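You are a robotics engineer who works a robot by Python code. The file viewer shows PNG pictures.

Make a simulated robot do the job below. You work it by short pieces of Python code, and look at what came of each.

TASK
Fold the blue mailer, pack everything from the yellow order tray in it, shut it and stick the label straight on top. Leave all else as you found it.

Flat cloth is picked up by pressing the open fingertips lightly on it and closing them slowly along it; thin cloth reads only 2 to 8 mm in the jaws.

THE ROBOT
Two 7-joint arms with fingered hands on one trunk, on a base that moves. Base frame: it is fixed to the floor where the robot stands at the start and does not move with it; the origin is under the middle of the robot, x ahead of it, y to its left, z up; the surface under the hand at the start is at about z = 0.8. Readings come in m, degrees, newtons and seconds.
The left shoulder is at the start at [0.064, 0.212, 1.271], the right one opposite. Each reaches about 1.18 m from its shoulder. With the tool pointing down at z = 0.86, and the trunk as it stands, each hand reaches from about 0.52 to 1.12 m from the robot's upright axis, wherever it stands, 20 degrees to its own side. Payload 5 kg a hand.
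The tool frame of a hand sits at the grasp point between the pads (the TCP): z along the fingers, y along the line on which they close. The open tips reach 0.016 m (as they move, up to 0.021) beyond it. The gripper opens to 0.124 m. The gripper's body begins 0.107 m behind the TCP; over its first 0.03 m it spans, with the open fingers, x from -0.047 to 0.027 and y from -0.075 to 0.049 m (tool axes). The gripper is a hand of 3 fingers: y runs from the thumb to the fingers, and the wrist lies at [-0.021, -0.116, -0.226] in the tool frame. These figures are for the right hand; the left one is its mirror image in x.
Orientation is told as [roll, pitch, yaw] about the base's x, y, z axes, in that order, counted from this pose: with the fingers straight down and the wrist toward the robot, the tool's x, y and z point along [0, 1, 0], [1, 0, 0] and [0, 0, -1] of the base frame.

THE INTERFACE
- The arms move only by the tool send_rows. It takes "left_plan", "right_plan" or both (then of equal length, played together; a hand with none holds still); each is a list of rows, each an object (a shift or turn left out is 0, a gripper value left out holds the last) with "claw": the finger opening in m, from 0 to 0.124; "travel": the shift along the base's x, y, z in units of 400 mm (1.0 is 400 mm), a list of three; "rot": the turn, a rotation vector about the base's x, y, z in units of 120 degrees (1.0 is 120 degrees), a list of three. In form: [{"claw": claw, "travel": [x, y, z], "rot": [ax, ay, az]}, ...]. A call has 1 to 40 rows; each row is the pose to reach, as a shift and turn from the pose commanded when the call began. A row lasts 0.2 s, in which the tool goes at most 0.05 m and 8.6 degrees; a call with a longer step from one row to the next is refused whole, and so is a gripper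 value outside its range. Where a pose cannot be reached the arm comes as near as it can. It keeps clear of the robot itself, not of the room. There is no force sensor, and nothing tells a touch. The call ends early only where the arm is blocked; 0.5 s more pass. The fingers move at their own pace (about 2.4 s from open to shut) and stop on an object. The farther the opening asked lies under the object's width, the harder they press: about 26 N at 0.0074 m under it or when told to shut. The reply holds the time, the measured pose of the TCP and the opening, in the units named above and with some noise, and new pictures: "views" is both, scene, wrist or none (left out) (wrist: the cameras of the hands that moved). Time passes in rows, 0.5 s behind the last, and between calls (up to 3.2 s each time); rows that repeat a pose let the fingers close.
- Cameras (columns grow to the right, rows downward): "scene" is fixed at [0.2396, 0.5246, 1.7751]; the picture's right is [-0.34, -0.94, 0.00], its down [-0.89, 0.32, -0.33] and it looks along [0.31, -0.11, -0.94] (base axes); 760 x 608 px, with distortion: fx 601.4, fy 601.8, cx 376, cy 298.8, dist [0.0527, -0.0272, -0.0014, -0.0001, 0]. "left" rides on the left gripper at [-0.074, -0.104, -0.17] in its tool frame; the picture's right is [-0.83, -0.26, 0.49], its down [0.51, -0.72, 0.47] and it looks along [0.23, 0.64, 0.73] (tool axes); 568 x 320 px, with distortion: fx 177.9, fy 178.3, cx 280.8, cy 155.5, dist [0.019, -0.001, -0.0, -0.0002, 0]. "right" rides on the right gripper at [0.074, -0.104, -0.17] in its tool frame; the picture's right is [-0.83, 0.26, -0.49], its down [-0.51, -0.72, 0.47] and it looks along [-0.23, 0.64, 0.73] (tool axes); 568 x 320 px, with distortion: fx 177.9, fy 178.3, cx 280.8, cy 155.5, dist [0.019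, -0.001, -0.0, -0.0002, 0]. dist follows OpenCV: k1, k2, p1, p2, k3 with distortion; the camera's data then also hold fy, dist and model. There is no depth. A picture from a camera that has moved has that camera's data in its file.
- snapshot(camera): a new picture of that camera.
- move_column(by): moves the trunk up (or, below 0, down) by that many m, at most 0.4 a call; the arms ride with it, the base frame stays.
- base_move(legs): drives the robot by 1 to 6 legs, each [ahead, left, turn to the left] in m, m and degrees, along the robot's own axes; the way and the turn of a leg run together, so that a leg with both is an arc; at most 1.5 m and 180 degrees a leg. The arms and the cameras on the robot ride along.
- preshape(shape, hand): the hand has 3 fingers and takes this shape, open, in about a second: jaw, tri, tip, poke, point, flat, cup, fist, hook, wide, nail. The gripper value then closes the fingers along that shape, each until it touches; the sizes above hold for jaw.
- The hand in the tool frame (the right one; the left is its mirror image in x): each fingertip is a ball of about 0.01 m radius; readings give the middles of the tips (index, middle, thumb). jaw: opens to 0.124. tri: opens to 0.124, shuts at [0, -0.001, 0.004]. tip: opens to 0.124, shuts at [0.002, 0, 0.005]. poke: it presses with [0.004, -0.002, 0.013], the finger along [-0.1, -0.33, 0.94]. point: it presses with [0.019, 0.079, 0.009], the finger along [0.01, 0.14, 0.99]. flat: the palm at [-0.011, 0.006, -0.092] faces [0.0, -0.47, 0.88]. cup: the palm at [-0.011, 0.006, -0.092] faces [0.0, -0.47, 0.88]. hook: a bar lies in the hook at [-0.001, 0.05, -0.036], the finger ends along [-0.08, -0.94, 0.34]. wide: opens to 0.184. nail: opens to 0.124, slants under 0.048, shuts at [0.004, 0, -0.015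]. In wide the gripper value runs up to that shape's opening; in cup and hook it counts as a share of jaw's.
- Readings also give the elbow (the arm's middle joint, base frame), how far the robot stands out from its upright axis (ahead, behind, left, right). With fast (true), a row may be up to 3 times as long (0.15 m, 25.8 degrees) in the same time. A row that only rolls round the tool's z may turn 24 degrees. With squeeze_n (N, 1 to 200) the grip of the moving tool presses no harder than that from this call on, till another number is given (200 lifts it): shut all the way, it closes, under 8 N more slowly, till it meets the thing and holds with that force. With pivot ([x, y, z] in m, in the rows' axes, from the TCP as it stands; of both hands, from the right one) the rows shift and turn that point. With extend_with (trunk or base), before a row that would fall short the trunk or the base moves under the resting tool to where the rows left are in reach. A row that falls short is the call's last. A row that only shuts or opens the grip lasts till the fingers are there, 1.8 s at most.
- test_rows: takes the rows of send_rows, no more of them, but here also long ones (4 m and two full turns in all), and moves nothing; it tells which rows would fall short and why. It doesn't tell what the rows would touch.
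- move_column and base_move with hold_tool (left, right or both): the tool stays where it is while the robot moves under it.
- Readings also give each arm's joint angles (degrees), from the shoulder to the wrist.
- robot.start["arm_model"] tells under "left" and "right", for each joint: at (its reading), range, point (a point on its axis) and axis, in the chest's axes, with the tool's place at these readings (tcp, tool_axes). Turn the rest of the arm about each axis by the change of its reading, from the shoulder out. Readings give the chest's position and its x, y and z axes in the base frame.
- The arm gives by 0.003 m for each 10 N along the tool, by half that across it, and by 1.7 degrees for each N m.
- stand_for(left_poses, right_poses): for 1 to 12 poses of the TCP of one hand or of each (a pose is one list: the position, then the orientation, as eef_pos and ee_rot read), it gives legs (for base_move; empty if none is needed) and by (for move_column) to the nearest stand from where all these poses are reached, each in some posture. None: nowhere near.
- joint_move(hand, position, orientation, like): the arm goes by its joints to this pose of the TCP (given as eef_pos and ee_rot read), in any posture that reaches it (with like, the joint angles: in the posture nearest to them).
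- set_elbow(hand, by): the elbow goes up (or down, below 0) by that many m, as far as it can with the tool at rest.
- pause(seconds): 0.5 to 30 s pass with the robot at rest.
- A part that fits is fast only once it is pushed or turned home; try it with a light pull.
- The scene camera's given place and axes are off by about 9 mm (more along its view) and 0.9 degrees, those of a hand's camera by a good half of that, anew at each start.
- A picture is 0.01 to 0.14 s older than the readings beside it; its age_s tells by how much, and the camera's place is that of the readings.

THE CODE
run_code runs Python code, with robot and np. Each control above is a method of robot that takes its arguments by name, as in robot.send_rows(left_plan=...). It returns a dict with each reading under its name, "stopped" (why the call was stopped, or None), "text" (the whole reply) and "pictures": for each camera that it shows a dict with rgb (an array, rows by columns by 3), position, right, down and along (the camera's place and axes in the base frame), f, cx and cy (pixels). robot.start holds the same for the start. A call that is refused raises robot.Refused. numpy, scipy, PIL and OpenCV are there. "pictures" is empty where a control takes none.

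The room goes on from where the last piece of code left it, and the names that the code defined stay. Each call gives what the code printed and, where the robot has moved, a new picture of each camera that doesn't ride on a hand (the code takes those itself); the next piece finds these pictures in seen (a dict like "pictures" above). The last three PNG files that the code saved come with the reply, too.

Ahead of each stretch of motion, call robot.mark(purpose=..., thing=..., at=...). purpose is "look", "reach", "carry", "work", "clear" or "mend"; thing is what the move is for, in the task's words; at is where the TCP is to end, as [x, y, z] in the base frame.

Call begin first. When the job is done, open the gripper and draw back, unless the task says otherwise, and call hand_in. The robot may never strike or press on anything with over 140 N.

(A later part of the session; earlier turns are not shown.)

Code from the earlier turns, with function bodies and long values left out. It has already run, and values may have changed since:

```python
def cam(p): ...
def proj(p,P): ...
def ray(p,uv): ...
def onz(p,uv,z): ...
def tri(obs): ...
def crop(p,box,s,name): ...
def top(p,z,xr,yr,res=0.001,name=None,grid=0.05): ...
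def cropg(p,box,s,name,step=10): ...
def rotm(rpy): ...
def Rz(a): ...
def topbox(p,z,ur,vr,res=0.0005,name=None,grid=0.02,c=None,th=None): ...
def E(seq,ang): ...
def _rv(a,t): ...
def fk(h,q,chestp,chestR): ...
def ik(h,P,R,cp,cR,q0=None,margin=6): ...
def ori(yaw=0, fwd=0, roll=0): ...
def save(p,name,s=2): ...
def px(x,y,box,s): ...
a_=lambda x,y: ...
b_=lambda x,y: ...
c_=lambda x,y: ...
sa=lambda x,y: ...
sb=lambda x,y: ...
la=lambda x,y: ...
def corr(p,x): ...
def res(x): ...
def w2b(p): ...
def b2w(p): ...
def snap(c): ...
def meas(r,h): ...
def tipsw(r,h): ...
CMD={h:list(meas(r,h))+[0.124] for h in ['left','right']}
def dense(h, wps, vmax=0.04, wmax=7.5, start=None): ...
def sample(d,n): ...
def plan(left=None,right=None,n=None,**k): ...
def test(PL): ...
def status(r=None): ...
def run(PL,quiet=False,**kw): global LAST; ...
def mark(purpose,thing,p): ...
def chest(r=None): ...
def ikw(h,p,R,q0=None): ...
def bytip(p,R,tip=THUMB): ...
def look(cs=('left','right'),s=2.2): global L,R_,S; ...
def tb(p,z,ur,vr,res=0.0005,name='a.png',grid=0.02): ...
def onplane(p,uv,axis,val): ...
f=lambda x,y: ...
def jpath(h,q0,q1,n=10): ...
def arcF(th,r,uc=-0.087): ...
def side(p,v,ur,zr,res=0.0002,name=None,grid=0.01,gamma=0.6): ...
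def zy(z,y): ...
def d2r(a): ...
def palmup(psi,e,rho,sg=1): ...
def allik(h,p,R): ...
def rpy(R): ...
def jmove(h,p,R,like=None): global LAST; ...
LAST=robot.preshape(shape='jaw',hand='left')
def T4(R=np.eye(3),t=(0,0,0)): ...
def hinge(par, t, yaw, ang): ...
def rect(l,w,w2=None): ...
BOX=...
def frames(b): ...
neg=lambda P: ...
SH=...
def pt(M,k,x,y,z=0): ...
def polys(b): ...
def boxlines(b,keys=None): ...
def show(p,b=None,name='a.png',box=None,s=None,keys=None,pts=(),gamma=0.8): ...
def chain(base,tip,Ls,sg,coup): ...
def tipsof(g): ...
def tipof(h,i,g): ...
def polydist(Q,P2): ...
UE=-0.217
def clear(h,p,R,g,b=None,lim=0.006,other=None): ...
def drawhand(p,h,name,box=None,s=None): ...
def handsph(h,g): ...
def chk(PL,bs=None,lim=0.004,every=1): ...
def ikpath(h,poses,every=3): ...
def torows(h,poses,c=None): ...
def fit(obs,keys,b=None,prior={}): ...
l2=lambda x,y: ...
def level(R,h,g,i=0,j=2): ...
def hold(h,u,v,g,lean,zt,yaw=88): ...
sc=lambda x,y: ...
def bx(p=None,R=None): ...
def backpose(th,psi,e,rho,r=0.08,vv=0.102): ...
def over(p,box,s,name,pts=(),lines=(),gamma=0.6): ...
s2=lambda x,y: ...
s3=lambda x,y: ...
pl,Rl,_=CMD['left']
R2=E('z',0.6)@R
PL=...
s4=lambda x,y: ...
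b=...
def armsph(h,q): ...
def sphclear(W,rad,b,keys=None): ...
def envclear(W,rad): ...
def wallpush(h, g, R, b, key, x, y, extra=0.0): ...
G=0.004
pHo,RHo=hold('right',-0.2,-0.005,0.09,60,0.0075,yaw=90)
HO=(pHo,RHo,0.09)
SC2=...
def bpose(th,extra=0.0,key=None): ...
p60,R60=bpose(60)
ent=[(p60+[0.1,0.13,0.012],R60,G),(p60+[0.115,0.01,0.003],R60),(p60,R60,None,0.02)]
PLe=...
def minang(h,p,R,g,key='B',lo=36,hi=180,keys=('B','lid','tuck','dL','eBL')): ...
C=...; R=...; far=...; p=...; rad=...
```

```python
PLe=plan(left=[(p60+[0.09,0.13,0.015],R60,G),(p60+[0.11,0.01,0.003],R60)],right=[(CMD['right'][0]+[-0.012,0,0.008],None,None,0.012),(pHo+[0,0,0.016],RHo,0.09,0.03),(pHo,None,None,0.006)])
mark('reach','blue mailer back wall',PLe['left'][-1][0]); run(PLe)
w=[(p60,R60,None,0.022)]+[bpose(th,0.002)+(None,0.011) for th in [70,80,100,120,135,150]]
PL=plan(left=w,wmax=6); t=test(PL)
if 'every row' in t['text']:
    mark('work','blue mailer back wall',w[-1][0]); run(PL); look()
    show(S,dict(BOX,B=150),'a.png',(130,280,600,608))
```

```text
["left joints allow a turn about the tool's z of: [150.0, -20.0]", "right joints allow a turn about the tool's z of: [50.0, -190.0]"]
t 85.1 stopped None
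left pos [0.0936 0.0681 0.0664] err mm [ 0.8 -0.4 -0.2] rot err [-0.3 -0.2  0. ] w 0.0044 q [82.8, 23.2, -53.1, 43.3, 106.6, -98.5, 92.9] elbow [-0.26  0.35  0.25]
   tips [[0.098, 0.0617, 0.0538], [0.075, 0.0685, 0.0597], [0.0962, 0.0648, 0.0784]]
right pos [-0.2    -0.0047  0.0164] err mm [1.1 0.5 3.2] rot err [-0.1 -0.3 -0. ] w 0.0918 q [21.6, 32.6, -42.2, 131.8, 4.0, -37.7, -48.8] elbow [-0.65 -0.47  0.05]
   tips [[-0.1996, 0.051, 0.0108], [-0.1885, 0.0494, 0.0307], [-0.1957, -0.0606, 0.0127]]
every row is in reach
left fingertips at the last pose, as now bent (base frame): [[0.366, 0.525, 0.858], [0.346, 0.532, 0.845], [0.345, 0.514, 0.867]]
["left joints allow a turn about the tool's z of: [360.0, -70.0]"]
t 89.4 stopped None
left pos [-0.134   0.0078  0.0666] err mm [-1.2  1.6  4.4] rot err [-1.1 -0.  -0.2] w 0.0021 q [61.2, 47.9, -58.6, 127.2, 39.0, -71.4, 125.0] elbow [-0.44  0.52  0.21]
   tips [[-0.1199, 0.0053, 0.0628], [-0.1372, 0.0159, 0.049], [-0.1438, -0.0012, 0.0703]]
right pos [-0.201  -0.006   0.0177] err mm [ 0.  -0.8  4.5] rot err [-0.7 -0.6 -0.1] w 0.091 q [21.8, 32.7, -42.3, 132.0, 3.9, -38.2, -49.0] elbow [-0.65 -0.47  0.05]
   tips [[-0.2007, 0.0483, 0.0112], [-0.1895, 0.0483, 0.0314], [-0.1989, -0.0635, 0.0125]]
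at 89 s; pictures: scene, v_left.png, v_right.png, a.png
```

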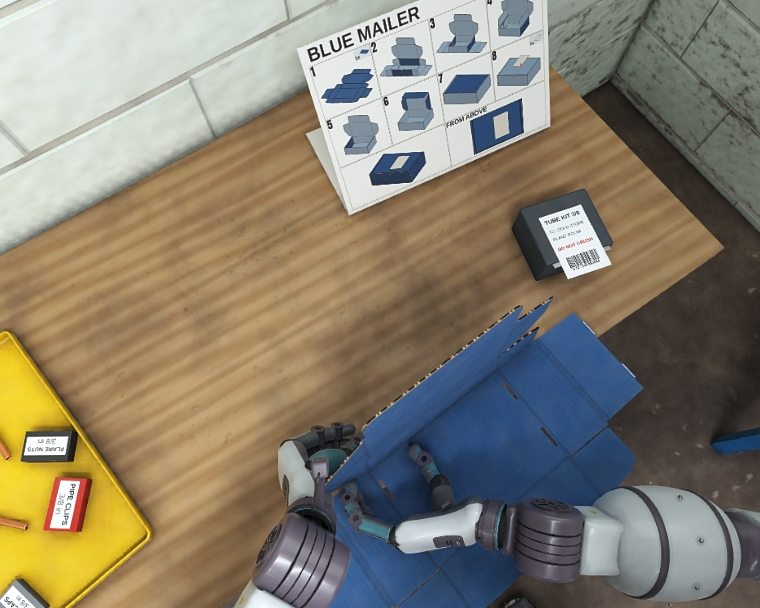

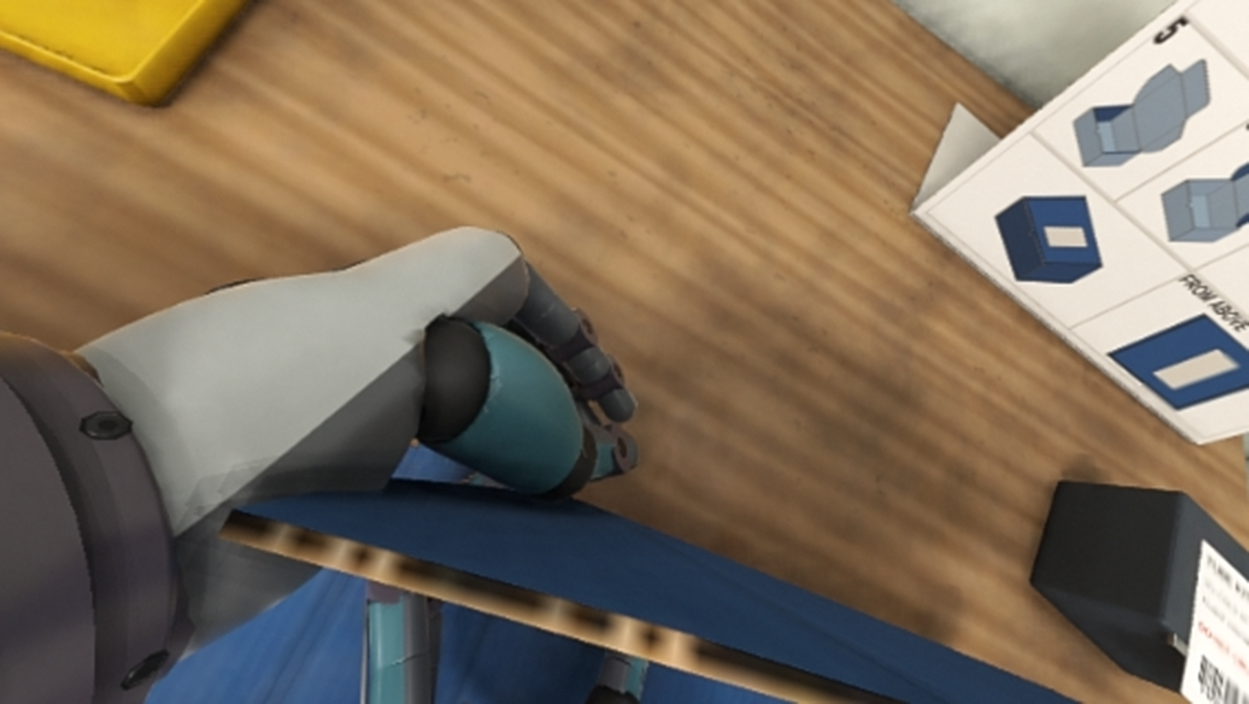

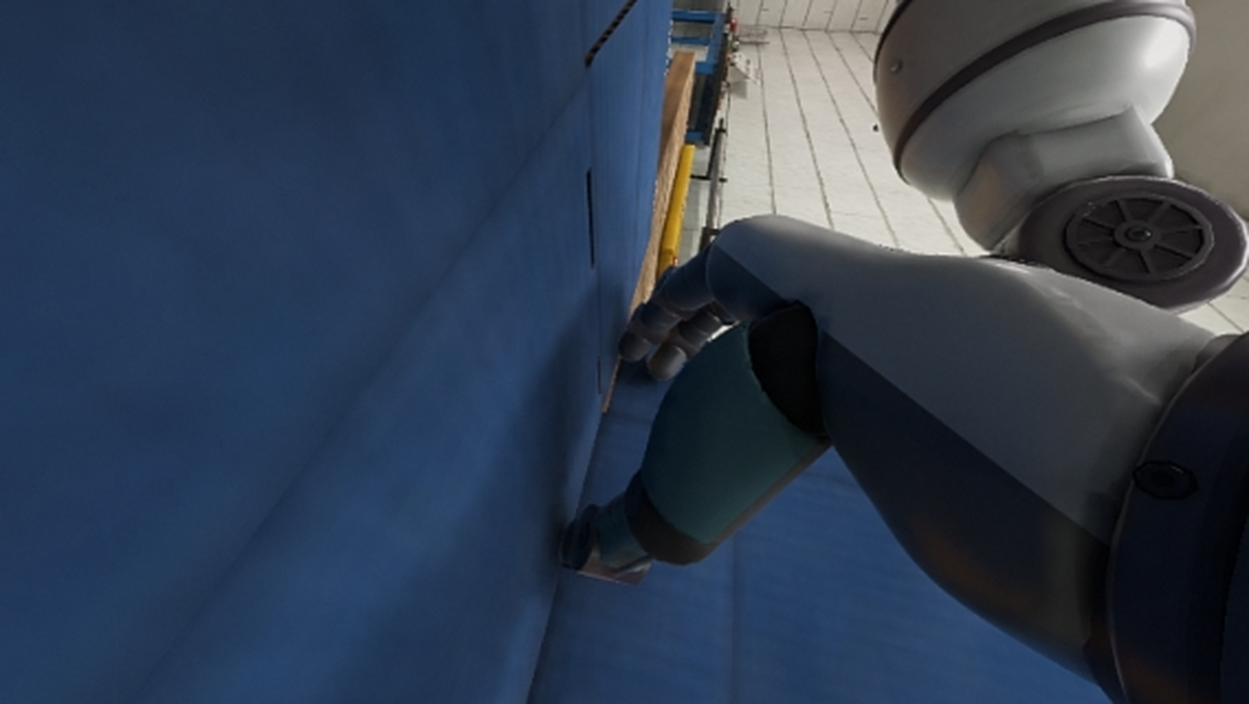

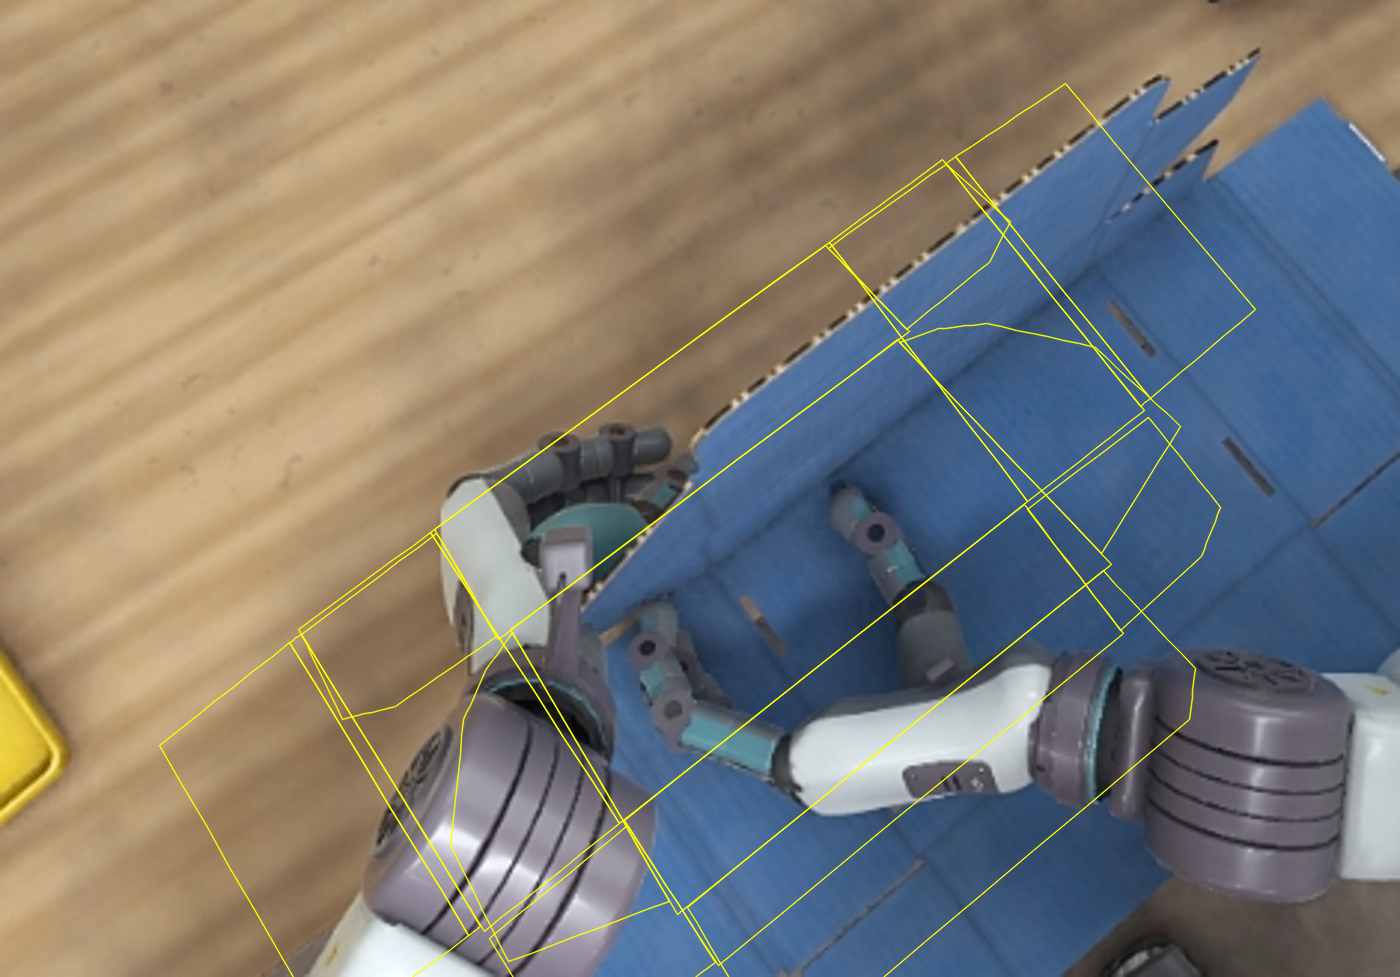

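```python
b=fit([(S,('iR',0.078,0.081),s2(1320,97)),(S,('iR',0.078,-0.081),(642,386)),(S,('eBR',0.083,0.062),s2(1217,142)),(S,('dR',0.071,0.137),s2(1258,49)),(S,('dL',0.071,-0.137),s2(585,607)),
  (S,('base',0.046,0.127),s2(764,626)),(S,('base',0.046,-0.127),s2(1132,328)),(S,('base',-0.046,-0.127),s2(1248,466)),(S,('base',-0.088,-0.13),s2(1311,527)),(S,('base',-0.088,0.13),s2(922,860))],['u','v','yaw','B','lid','dL'],dict(BOX,u=-0.25,v=-0.13,B=85))
BOX.update(b)
show(S,b,'a.png',(230,260,700,608))
print(clear('left',*meas(LAST,'left'),G,b,0.02)); print(clear('right',*meas(LAST,'right'),0.09,b,0.02))
def com(b):
    P=polys(b); A=0;c=0
    for k,Q in P.items():
        S2=np.array(SH[k]); a=0.5*abs(np.sum(S2[:,0]*np.roll(S2[:,1],-1)-S2[:,1]*np.roll(S2[:,0],-1))); A+=a; c=c+a*Q.mean(0)
    return c/A
print(com(b),com(dict(b,B=39)))
print([( (tipsw(LAST,'right')[i]-[b['u'],b['v'],0])@E('z',b['yaw'])).round(3) for i in range(3)])
```

```text
{'u': -0.2592, 'v': -0.1254, 'yaw': 3.3, 'B': 84.5, 'lid': 1.4, 'dL': 9.9} res [1.2 2.3 1.2 0.9 2.6 1.2 0.4 0.5 0.9 2.5]
{'B': ('thumb', 10), 'lid': ('thumb', 3), 'eBL': ('thumb', 12), 'dL': ('thumb', -8)}
{'base': ('thumb', -2), 'F': ('cam', 14), 'B': ('thumb', 12), 'eBL': ('middle', -1), 'oL': ('index', -1), 'table': ('thumb', 0)}
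[-0.232549   -0.12381961  0.06573349] [-0.18798901 -0.12122027  0.04267703]
[array([0.069, 0.17 , 0.011]), array([0.08 , 0.169, 0.031]), array([0.064, 0.058, 0.012])]
at 89 s; pictures: a.png
```

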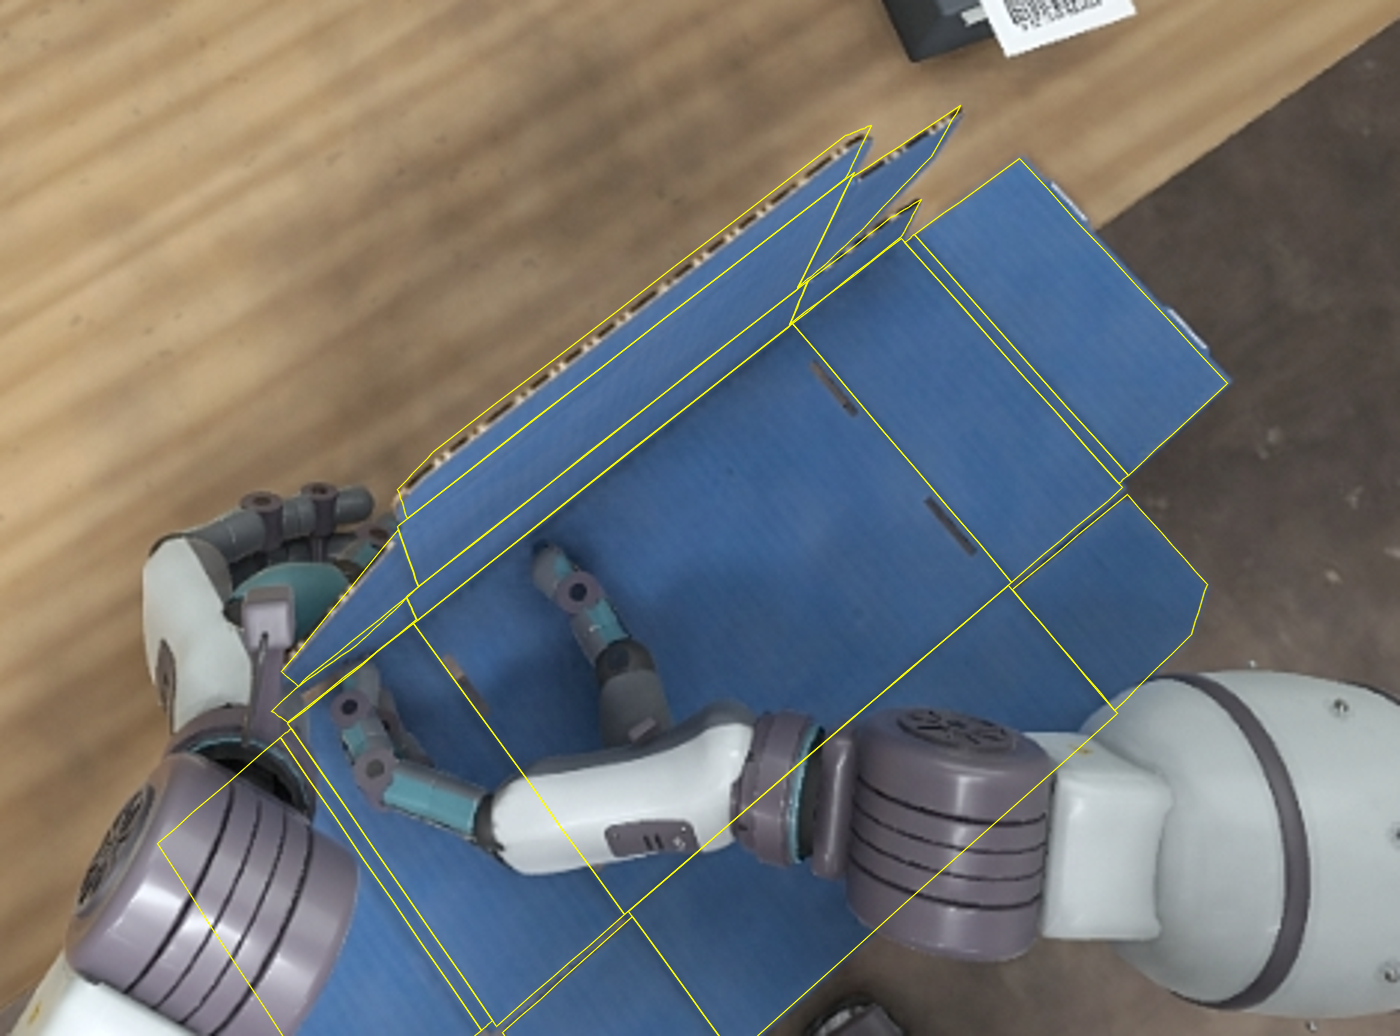

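```python
p,R,g=CMD['left']
Rp=E('z',BOX['yaw'])@palmup(0,0,39)
PL=plan(left=[(p+[0.02,0.012,0.003],None,None,0.008),(p+[0.075,0.04,0.008],palmup(0,25,38),None,0.018),(p+[0.11,0.075,0.025],palmup(0,10,38),None,0.02),(p+[0.11,0.12,0.04],Rp,0.02,0.02)])
for i,(p_,R_p,g_) in enumerate(PL['left']):
    C,rad,nm=handsph('left',g_); print(i,p_.round(3),minang('left',p_,R_p,g_),round(envclear(C@R_p.T+p_,rad).min()*1000))
t=test(PL)
if 'every row' in t['text']:
    mark('mend','blue mailer lid',PL['left'][-1][0]); run(PL); look(('left',)); BOX.update(B=39,lid=0,dL=0); show(S,BOX,'a.png',(230,200,700,608))
```

```text
0 [-0.126  0.01   0.063] 86 32
1 [-0.12   0.014  0.064] 82 33
2 [-0.113  0.018  0.065] 78 34
3 [-0.099  0.025  0.066] 36 33
4 [-0.084  0.033  0.068] 64 32
5 [-0.069  0.041  0.069] 58 32
6 [-0.054  0.05   0.072] 50 30
7 [-0.042  0.062  0.078] 44 32
8 [-0.029  0.075  0.084] 38 33
9 [-0.023  0.09   0.09 ] 36 35
10 [-0.023  0.108  0.096] 36 36
11 [-0.023  0.126  0.102] 36 38
every row is in reach
left fingertips at the last pose, as now bent (base frame): [[0.445, 0.666, 0.899], [0.426, 0.661, 0.884], [0.423, 0.661, 0.912]]
["left joints allow a turn about the tool's z of: [220.0, -140.0]"]
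t 92.3 stopped None
left pos [-0.0229  0.1264  0.102 ] err mm [-0.1  0.2 -0.2] rot err [ 0.4 -0.1 -0. ] w 0.0173 q [49.7, 54.9, -41.0, 103.5, 99.4, -36.7, 84.6] elbow [-0.51  0.57  0.21]
   tips [[-0.0036, 0.1229, 0.0926], [-0.023, 0.1213, 0.0769], [-0.0346, 0.1222, 0.1171]]
right pos [-0.2007 -0.0042  0.0182] err mm [0.4 1.  5. ] rot err [-0.  -0.3  0.1] w 0.0881 q [21.6, 32.7, -42.2, 131.7, 4.2, -37.5, -48.7] elbow [-0.65 -0.47  0.05]
   tips [[-0.1999, 0.0483, 0.014], [-0.1898, 0.0491, 0.033], [-0.1965, -0.0576, 0.0138]]
at 92 s; pictures: scene, v_left.png, a.png
```

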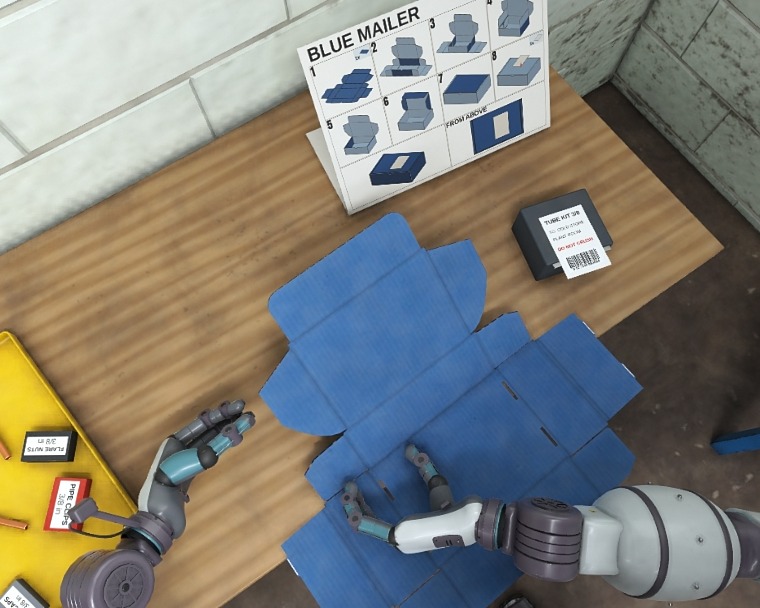

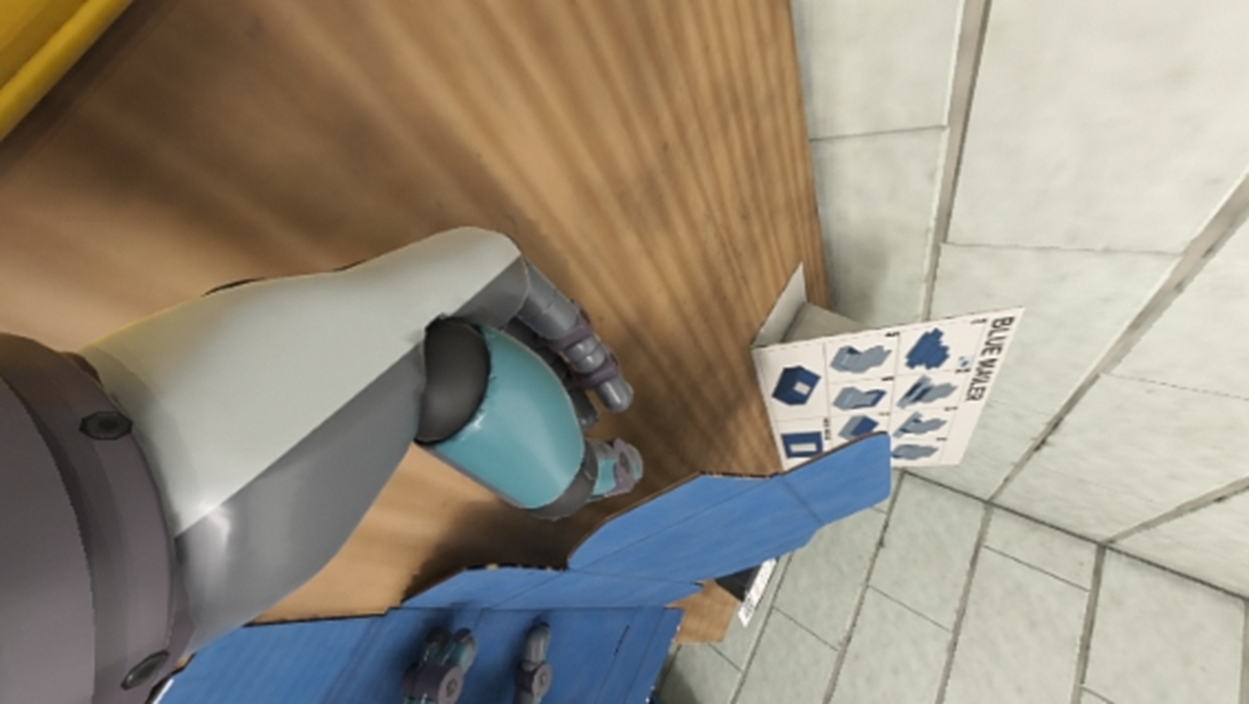

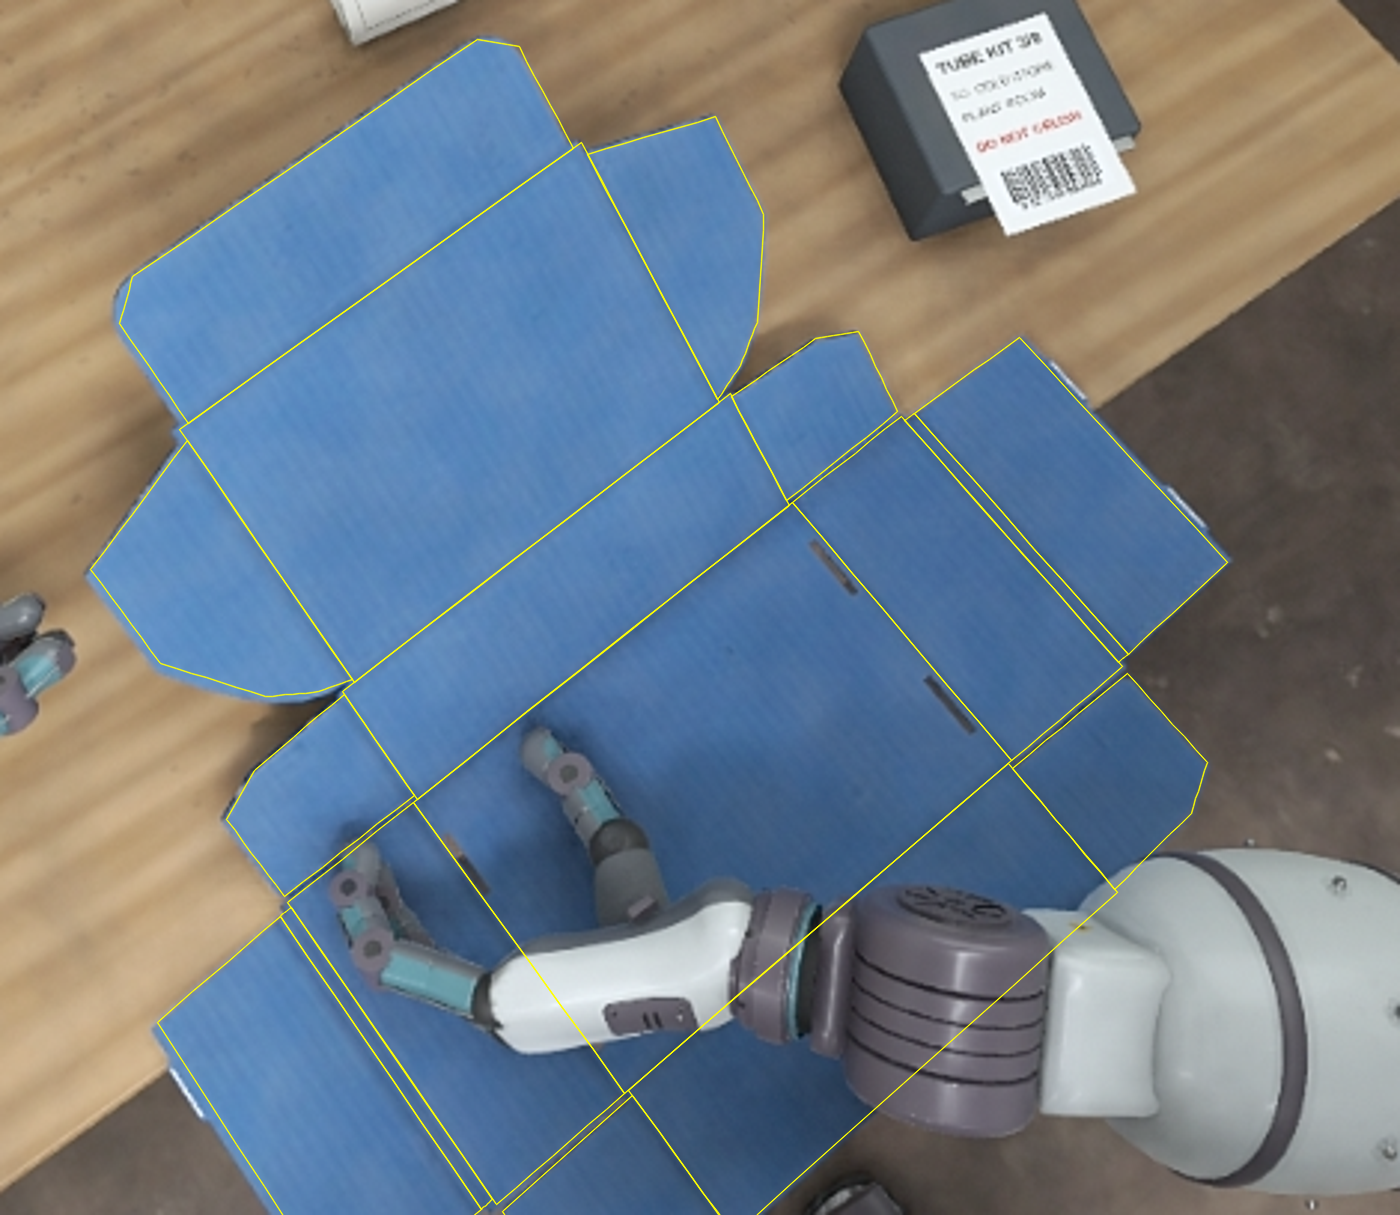

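```python
M=frames(BOX); pp=pt(M,'dL',0.042,-0.105); pp=pp-Rp@[0,0,0.004]; print(pp)
PL=plan(left=[(pp+Rp@[0,0,-0.055],Rp,0.05,0.02),(pp,None,None,0.018)]); chk(PL)
mark('mend','blue mailer lid',pp); run(PL,quiet=True)
def grip(h,g,n=1,**kw):
    global LAST
    r=robot.send_rows(**{h+'_plan':[{'claw':g}]*n},**kw); LAST=r; CMD[h][2]=g; print('grip',h,r[h+'_gripper_width'],r[h+'_fingertips'],r['t'],r['stopped']); return r
grip('left',0.0,squeeze_n=18); status(); look(('left',))
```

```text
[-0.03864737  0.05579459  0.11742427]
["left joints allow a turn about the tool's z of: [30.0, -140.0]"]
grip left 0.0 [[-0.0083, 0.0092, 0.0052], [0.0156, 0.0111, 0.0046], [-0.0003, -0.0102, 0.004]] 96.1 None
t 96.1 stopped None
left pos [-0.0374  0.0558  0.1169] err mm [ 1.3 -0.  -0.5] rot err [0.3 0.  0.1] w 0.0 q [52.8, 52.4, -45.8, 109.1, 86.1, -34.3, 99.6] elbow [-0.49  0.55  0.21]
   tips [[-0.0248, 0.0513, 0.1149], [-0.0422, 0.051, 0.0984], [-0.0433, 0.0514, 0.125]]
right pos [-0.2006 -0.0044  0.0181] err mm [0.4 0.8 4.9] rot err [-0.  -0.4  0.1] w 0.0891 q [21.6, 32.7, -42.2, 131.7, 4.2, -37.5, -48.7] elbow [-0.65 -0.47  0.06]
   tips [[-0.2003, 0.0482, 0.0131], [-0.1898, 0.0489, 0.0329], [-0.1952, -0.0586, 0.0151]]
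at 96 s; pictures: scene, v_left.png
```

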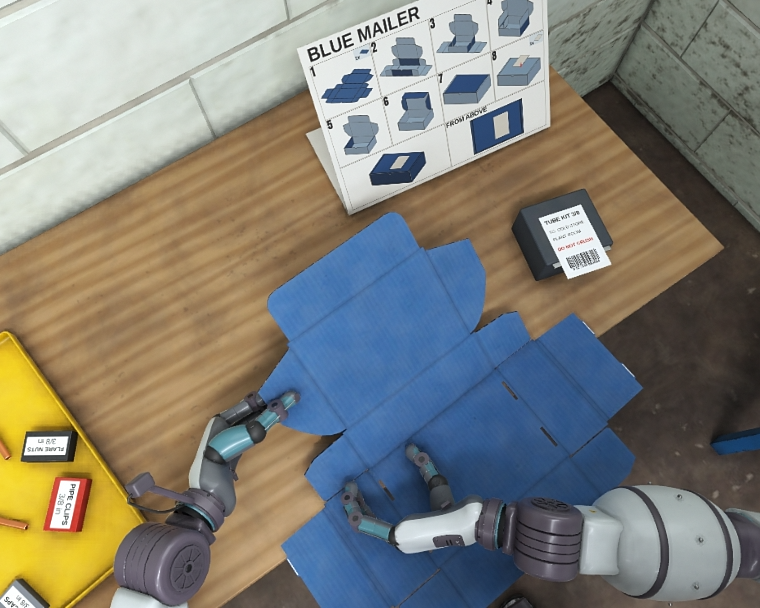

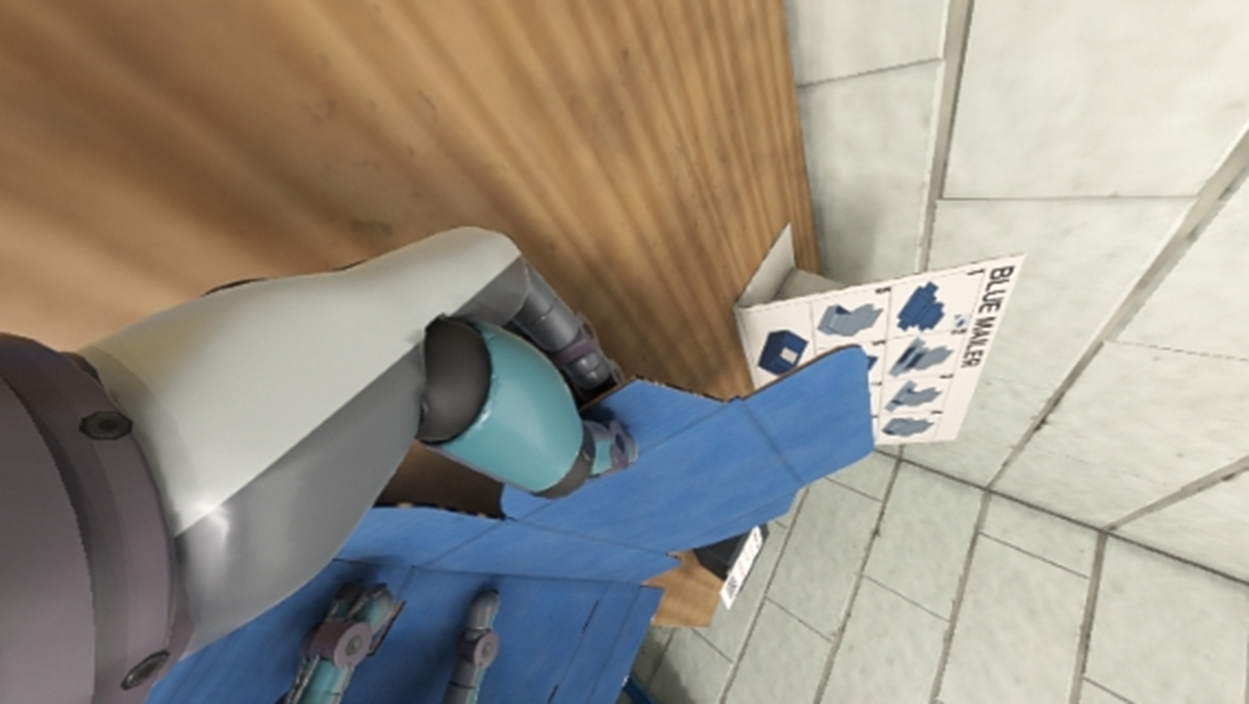

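```python
import inspect
look()
status()
print(BOX)
```

```text
t 96.1 stopped None
left pos [-0.0374  0.0558  0.1169] err mm [ 1.3 -0.  -0.5] rot err [0.3 0.  0.1] w 0.0 q [52.8, 52.4, -45.8, 109.1, 86.1, -34.3, 99.6] elbow [-0.49  0.55  0.21]
   tips [[-0.0248, 0.0513, 0.1149], [-0.0422, 0.051, 0.0984], [-0.0433, 0.0514, 0.125]]
right pos [-0.2006 -0.0044  0.0181] err mm [0.4 0.8 4.9] rot err [-0.  -0.4  0.1] w 0.0891 q [21.6, 32.7, -42.2, 131.7, 4.2, -37.5, -48.7] elbow [-0.65 -0.47  0.06]
   tips [[-0.2003, 0.0482, 0.0131], [-0.1898, 0.0489, 0.0329], [-0.1952, -0.0586, 0.0151]]
{'u': -0.25924435682568026, 'v': -0.125359169329308, 'z': 0.001, 'yaw': 3.3384743014474894, 'pitch': 0, 'roll': 0, 'F': 0, 'B': 39, 'lid': 0, 'tuck': 0, 'eFL': 0, 'eFR': 0, 'eBL': 0, 'eBR': 0, 'dL': 0, 'dR': 0, 'oL': 0, 'sL': 0, 'iL': 0, 'oR': 0, 'sR': 0, 'iR': 0}
at 96 s; pictures: v_left.png, v_right.png
```

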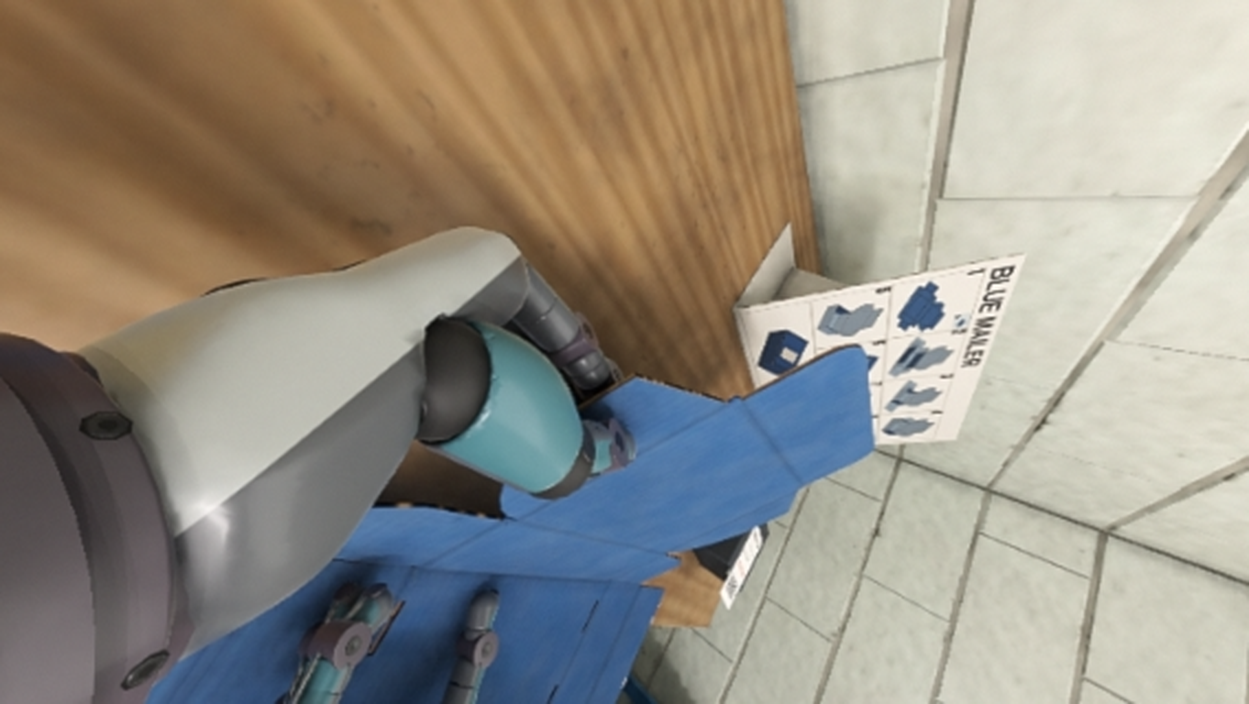

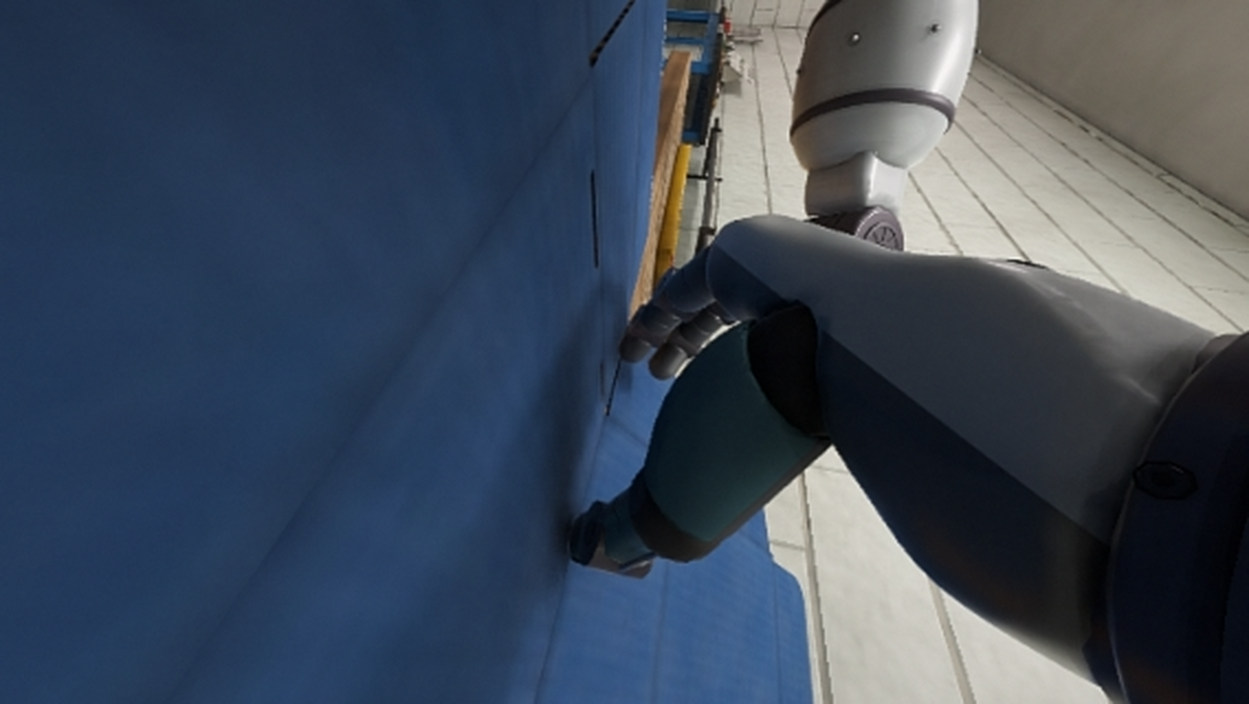

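```python
show(S,BOX,'a.png')
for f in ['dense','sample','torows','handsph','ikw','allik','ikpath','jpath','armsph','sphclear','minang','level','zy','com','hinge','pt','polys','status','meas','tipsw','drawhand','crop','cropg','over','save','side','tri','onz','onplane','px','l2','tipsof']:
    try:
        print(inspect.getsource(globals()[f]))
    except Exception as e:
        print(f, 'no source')
print(SH)
print(SC2)
```

```text
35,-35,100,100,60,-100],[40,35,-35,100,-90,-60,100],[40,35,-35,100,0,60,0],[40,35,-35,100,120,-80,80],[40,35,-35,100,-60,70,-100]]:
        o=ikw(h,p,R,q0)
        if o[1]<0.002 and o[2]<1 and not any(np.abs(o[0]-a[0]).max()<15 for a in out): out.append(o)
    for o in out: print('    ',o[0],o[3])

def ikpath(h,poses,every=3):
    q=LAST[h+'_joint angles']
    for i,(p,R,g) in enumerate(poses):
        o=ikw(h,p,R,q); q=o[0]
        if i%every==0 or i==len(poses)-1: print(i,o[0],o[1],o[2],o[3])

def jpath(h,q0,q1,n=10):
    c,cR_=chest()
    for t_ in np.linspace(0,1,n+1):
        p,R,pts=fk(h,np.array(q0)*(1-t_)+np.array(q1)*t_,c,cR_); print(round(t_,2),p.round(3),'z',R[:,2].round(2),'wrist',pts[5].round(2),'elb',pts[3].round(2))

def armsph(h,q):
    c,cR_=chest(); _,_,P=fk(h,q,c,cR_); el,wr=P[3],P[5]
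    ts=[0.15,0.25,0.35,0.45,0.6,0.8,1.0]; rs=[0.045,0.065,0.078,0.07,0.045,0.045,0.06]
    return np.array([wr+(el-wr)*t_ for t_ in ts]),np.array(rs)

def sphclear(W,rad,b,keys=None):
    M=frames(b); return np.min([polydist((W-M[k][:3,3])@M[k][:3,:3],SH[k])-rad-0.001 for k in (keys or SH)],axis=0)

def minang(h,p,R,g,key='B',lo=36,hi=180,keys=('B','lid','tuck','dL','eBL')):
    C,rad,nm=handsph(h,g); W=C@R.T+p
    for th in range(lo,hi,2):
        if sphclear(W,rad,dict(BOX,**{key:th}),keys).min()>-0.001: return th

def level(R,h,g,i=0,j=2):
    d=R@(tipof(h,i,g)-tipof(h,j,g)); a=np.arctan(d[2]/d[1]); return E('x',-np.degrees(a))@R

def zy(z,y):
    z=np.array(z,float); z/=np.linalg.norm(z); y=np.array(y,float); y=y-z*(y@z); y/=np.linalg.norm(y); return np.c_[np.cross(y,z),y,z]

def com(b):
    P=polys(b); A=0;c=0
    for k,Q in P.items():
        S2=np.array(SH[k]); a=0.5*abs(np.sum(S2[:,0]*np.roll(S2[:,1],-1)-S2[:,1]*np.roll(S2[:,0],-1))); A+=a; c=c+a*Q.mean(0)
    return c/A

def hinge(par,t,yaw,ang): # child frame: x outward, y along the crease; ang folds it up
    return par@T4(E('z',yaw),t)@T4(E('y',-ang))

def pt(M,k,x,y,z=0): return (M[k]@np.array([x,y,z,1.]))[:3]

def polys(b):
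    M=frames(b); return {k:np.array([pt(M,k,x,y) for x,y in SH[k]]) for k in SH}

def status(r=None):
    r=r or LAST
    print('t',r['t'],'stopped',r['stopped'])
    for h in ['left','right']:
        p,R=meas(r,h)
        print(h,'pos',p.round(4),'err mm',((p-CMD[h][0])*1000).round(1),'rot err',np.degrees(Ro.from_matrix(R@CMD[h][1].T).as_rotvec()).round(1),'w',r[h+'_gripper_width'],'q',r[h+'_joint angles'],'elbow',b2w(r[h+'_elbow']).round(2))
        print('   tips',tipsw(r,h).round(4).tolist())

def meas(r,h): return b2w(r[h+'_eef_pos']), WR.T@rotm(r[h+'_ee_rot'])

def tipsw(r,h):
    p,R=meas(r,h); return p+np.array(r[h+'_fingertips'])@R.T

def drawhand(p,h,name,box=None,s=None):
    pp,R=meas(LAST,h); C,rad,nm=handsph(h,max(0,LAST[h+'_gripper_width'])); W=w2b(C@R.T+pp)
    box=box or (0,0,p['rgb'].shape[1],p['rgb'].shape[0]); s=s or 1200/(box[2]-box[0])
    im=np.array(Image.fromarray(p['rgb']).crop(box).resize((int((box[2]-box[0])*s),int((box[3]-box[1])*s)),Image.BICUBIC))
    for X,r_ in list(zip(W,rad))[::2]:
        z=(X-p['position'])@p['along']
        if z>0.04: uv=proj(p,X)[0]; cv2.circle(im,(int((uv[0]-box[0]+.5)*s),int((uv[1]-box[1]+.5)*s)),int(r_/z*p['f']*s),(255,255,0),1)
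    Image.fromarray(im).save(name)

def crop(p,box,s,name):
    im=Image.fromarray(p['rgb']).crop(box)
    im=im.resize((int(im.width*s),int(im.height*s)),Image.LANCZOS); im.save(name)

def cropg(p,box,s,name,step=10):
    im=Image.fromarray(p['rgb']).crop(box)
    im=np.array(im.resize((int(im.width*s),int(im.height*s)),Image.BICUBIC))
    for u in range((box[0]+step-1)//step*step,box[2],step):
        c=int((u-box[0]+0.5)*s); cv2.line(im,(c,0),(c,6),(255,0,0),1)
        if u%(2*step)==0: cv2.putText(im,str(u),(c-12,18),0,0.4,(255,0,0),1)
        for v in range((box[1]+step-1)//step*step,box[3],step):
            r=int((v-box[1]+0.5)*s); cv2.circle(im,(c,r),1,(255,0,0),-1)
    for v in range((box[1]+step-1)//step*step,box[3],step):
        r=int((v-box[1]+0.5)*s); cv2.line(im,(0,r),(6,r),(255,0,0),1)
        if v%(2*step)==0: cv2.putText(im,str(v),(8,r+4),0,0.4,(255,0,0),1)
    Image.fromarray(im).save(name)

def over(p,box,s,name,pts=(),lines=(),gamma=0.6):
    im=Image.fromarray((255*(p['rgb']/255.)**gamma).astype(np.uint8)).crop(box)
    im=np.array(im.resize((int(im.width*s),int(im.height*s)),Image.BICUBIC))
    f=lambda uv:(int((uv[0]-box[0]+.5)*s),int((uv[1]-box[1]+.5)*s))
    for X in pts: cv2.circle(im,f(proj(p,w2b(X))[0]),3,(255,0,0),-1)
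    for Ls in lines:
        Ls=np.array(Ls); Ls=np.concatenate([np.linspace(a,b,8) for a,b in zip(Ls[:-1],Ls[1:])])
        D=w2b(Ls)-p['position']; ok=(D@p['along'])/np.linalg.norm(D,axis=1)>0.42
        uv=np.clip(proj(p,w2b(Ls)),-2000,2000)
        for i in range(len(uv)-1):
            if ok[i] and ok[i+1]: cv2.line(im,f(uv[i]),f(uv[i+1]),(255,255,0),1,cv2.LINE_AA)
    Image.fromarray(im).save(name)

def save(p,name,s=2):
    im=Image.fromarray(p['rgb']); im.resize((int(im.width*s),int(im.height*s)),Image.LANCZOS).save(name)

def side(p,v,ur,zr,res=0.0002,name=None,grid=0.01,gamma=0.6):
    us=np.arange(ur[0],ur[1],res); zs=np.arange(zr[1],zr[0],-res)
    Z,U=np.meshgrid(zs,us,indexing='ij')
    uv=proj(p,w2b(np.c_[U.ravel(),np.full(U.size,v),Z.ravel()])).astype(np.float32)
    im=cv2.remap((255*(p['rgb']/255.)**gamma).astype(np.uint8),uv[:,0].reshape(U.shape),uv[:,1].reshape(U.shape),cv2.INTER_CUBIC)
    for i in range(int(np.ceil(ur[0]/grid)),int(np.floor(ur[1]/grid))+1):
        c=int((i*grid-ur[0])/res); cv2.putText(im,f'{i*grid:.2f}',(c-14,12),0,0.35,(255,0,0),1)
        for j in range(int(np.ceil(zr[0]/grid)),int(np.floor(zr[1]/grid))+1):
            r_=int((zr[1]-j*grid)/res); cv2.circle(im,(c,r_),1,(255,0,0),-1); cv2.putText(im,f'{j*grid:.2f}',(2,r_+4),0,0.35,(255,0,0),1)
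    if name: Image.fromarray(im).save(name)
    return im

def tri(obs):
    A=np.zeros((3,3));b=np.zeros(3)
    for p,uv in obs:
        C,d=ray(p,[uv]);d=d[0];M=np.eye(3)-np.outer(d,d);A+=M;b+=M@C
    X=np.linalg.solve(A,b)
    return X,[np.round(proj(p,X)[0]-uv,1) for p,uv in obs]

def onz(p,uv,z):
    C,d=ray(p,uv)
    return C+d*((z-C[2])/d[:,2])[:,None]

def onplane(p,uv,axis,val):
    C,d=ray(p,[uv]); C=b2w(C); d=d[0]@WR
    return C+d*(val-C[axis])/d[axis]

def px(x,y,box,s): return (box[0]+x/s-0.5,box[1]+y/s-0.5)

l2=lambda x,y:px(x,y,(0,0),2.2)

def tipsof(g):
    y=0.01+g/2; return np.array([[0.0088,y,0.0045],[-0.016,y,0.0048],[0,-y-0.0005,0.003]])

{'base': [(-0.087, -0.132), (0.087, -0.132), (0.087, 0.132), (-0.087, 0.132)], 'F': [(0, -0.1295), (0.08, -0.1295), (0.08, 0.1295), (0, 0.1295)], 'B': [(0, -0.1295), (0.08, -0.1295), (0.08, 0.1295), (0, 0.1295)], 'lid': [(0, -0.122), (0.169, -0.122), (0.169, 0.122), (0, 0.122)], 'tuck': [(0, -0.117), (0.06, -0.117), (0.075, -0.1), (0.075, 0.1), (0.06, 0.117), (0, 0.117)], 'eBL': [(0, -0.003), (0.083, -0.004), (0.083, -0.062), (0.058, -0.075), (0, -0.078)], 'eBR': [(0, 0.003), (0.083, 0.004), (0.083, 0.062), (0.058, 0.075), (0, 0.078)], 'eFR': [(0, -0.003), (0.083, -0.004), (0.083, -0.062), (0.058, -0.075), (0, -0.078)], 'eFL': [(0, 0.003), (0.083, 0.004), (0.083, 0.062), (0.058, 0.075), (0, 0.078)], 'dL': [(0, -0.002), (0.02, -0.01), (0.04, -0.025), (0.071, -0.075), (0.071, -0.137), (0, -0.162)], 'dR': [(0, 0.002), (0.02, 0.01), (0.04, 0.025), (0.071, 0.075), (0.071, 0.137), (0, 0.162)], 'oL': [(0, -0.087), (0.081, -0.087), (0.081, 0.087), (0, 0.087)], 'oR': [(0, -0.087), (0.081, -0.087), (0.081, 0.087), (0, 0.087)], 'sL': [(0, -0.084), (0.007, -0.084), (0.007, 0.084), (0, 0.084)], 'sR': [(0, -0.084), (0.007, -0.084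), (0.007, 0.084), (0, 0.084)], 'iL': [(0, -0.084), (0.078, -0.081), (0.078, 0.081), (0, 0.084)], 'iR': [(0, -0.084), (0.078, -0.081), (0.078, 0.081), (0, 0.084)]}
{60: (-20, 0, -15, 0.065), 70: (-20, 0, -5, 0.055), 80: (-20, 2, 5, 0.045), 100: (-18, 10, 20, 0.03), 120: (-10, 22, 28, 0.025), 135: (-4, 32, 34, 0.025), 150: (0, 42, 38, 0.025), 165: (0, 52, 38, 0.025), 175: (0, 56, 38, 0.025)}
at 96 s; pictures: a.png
```

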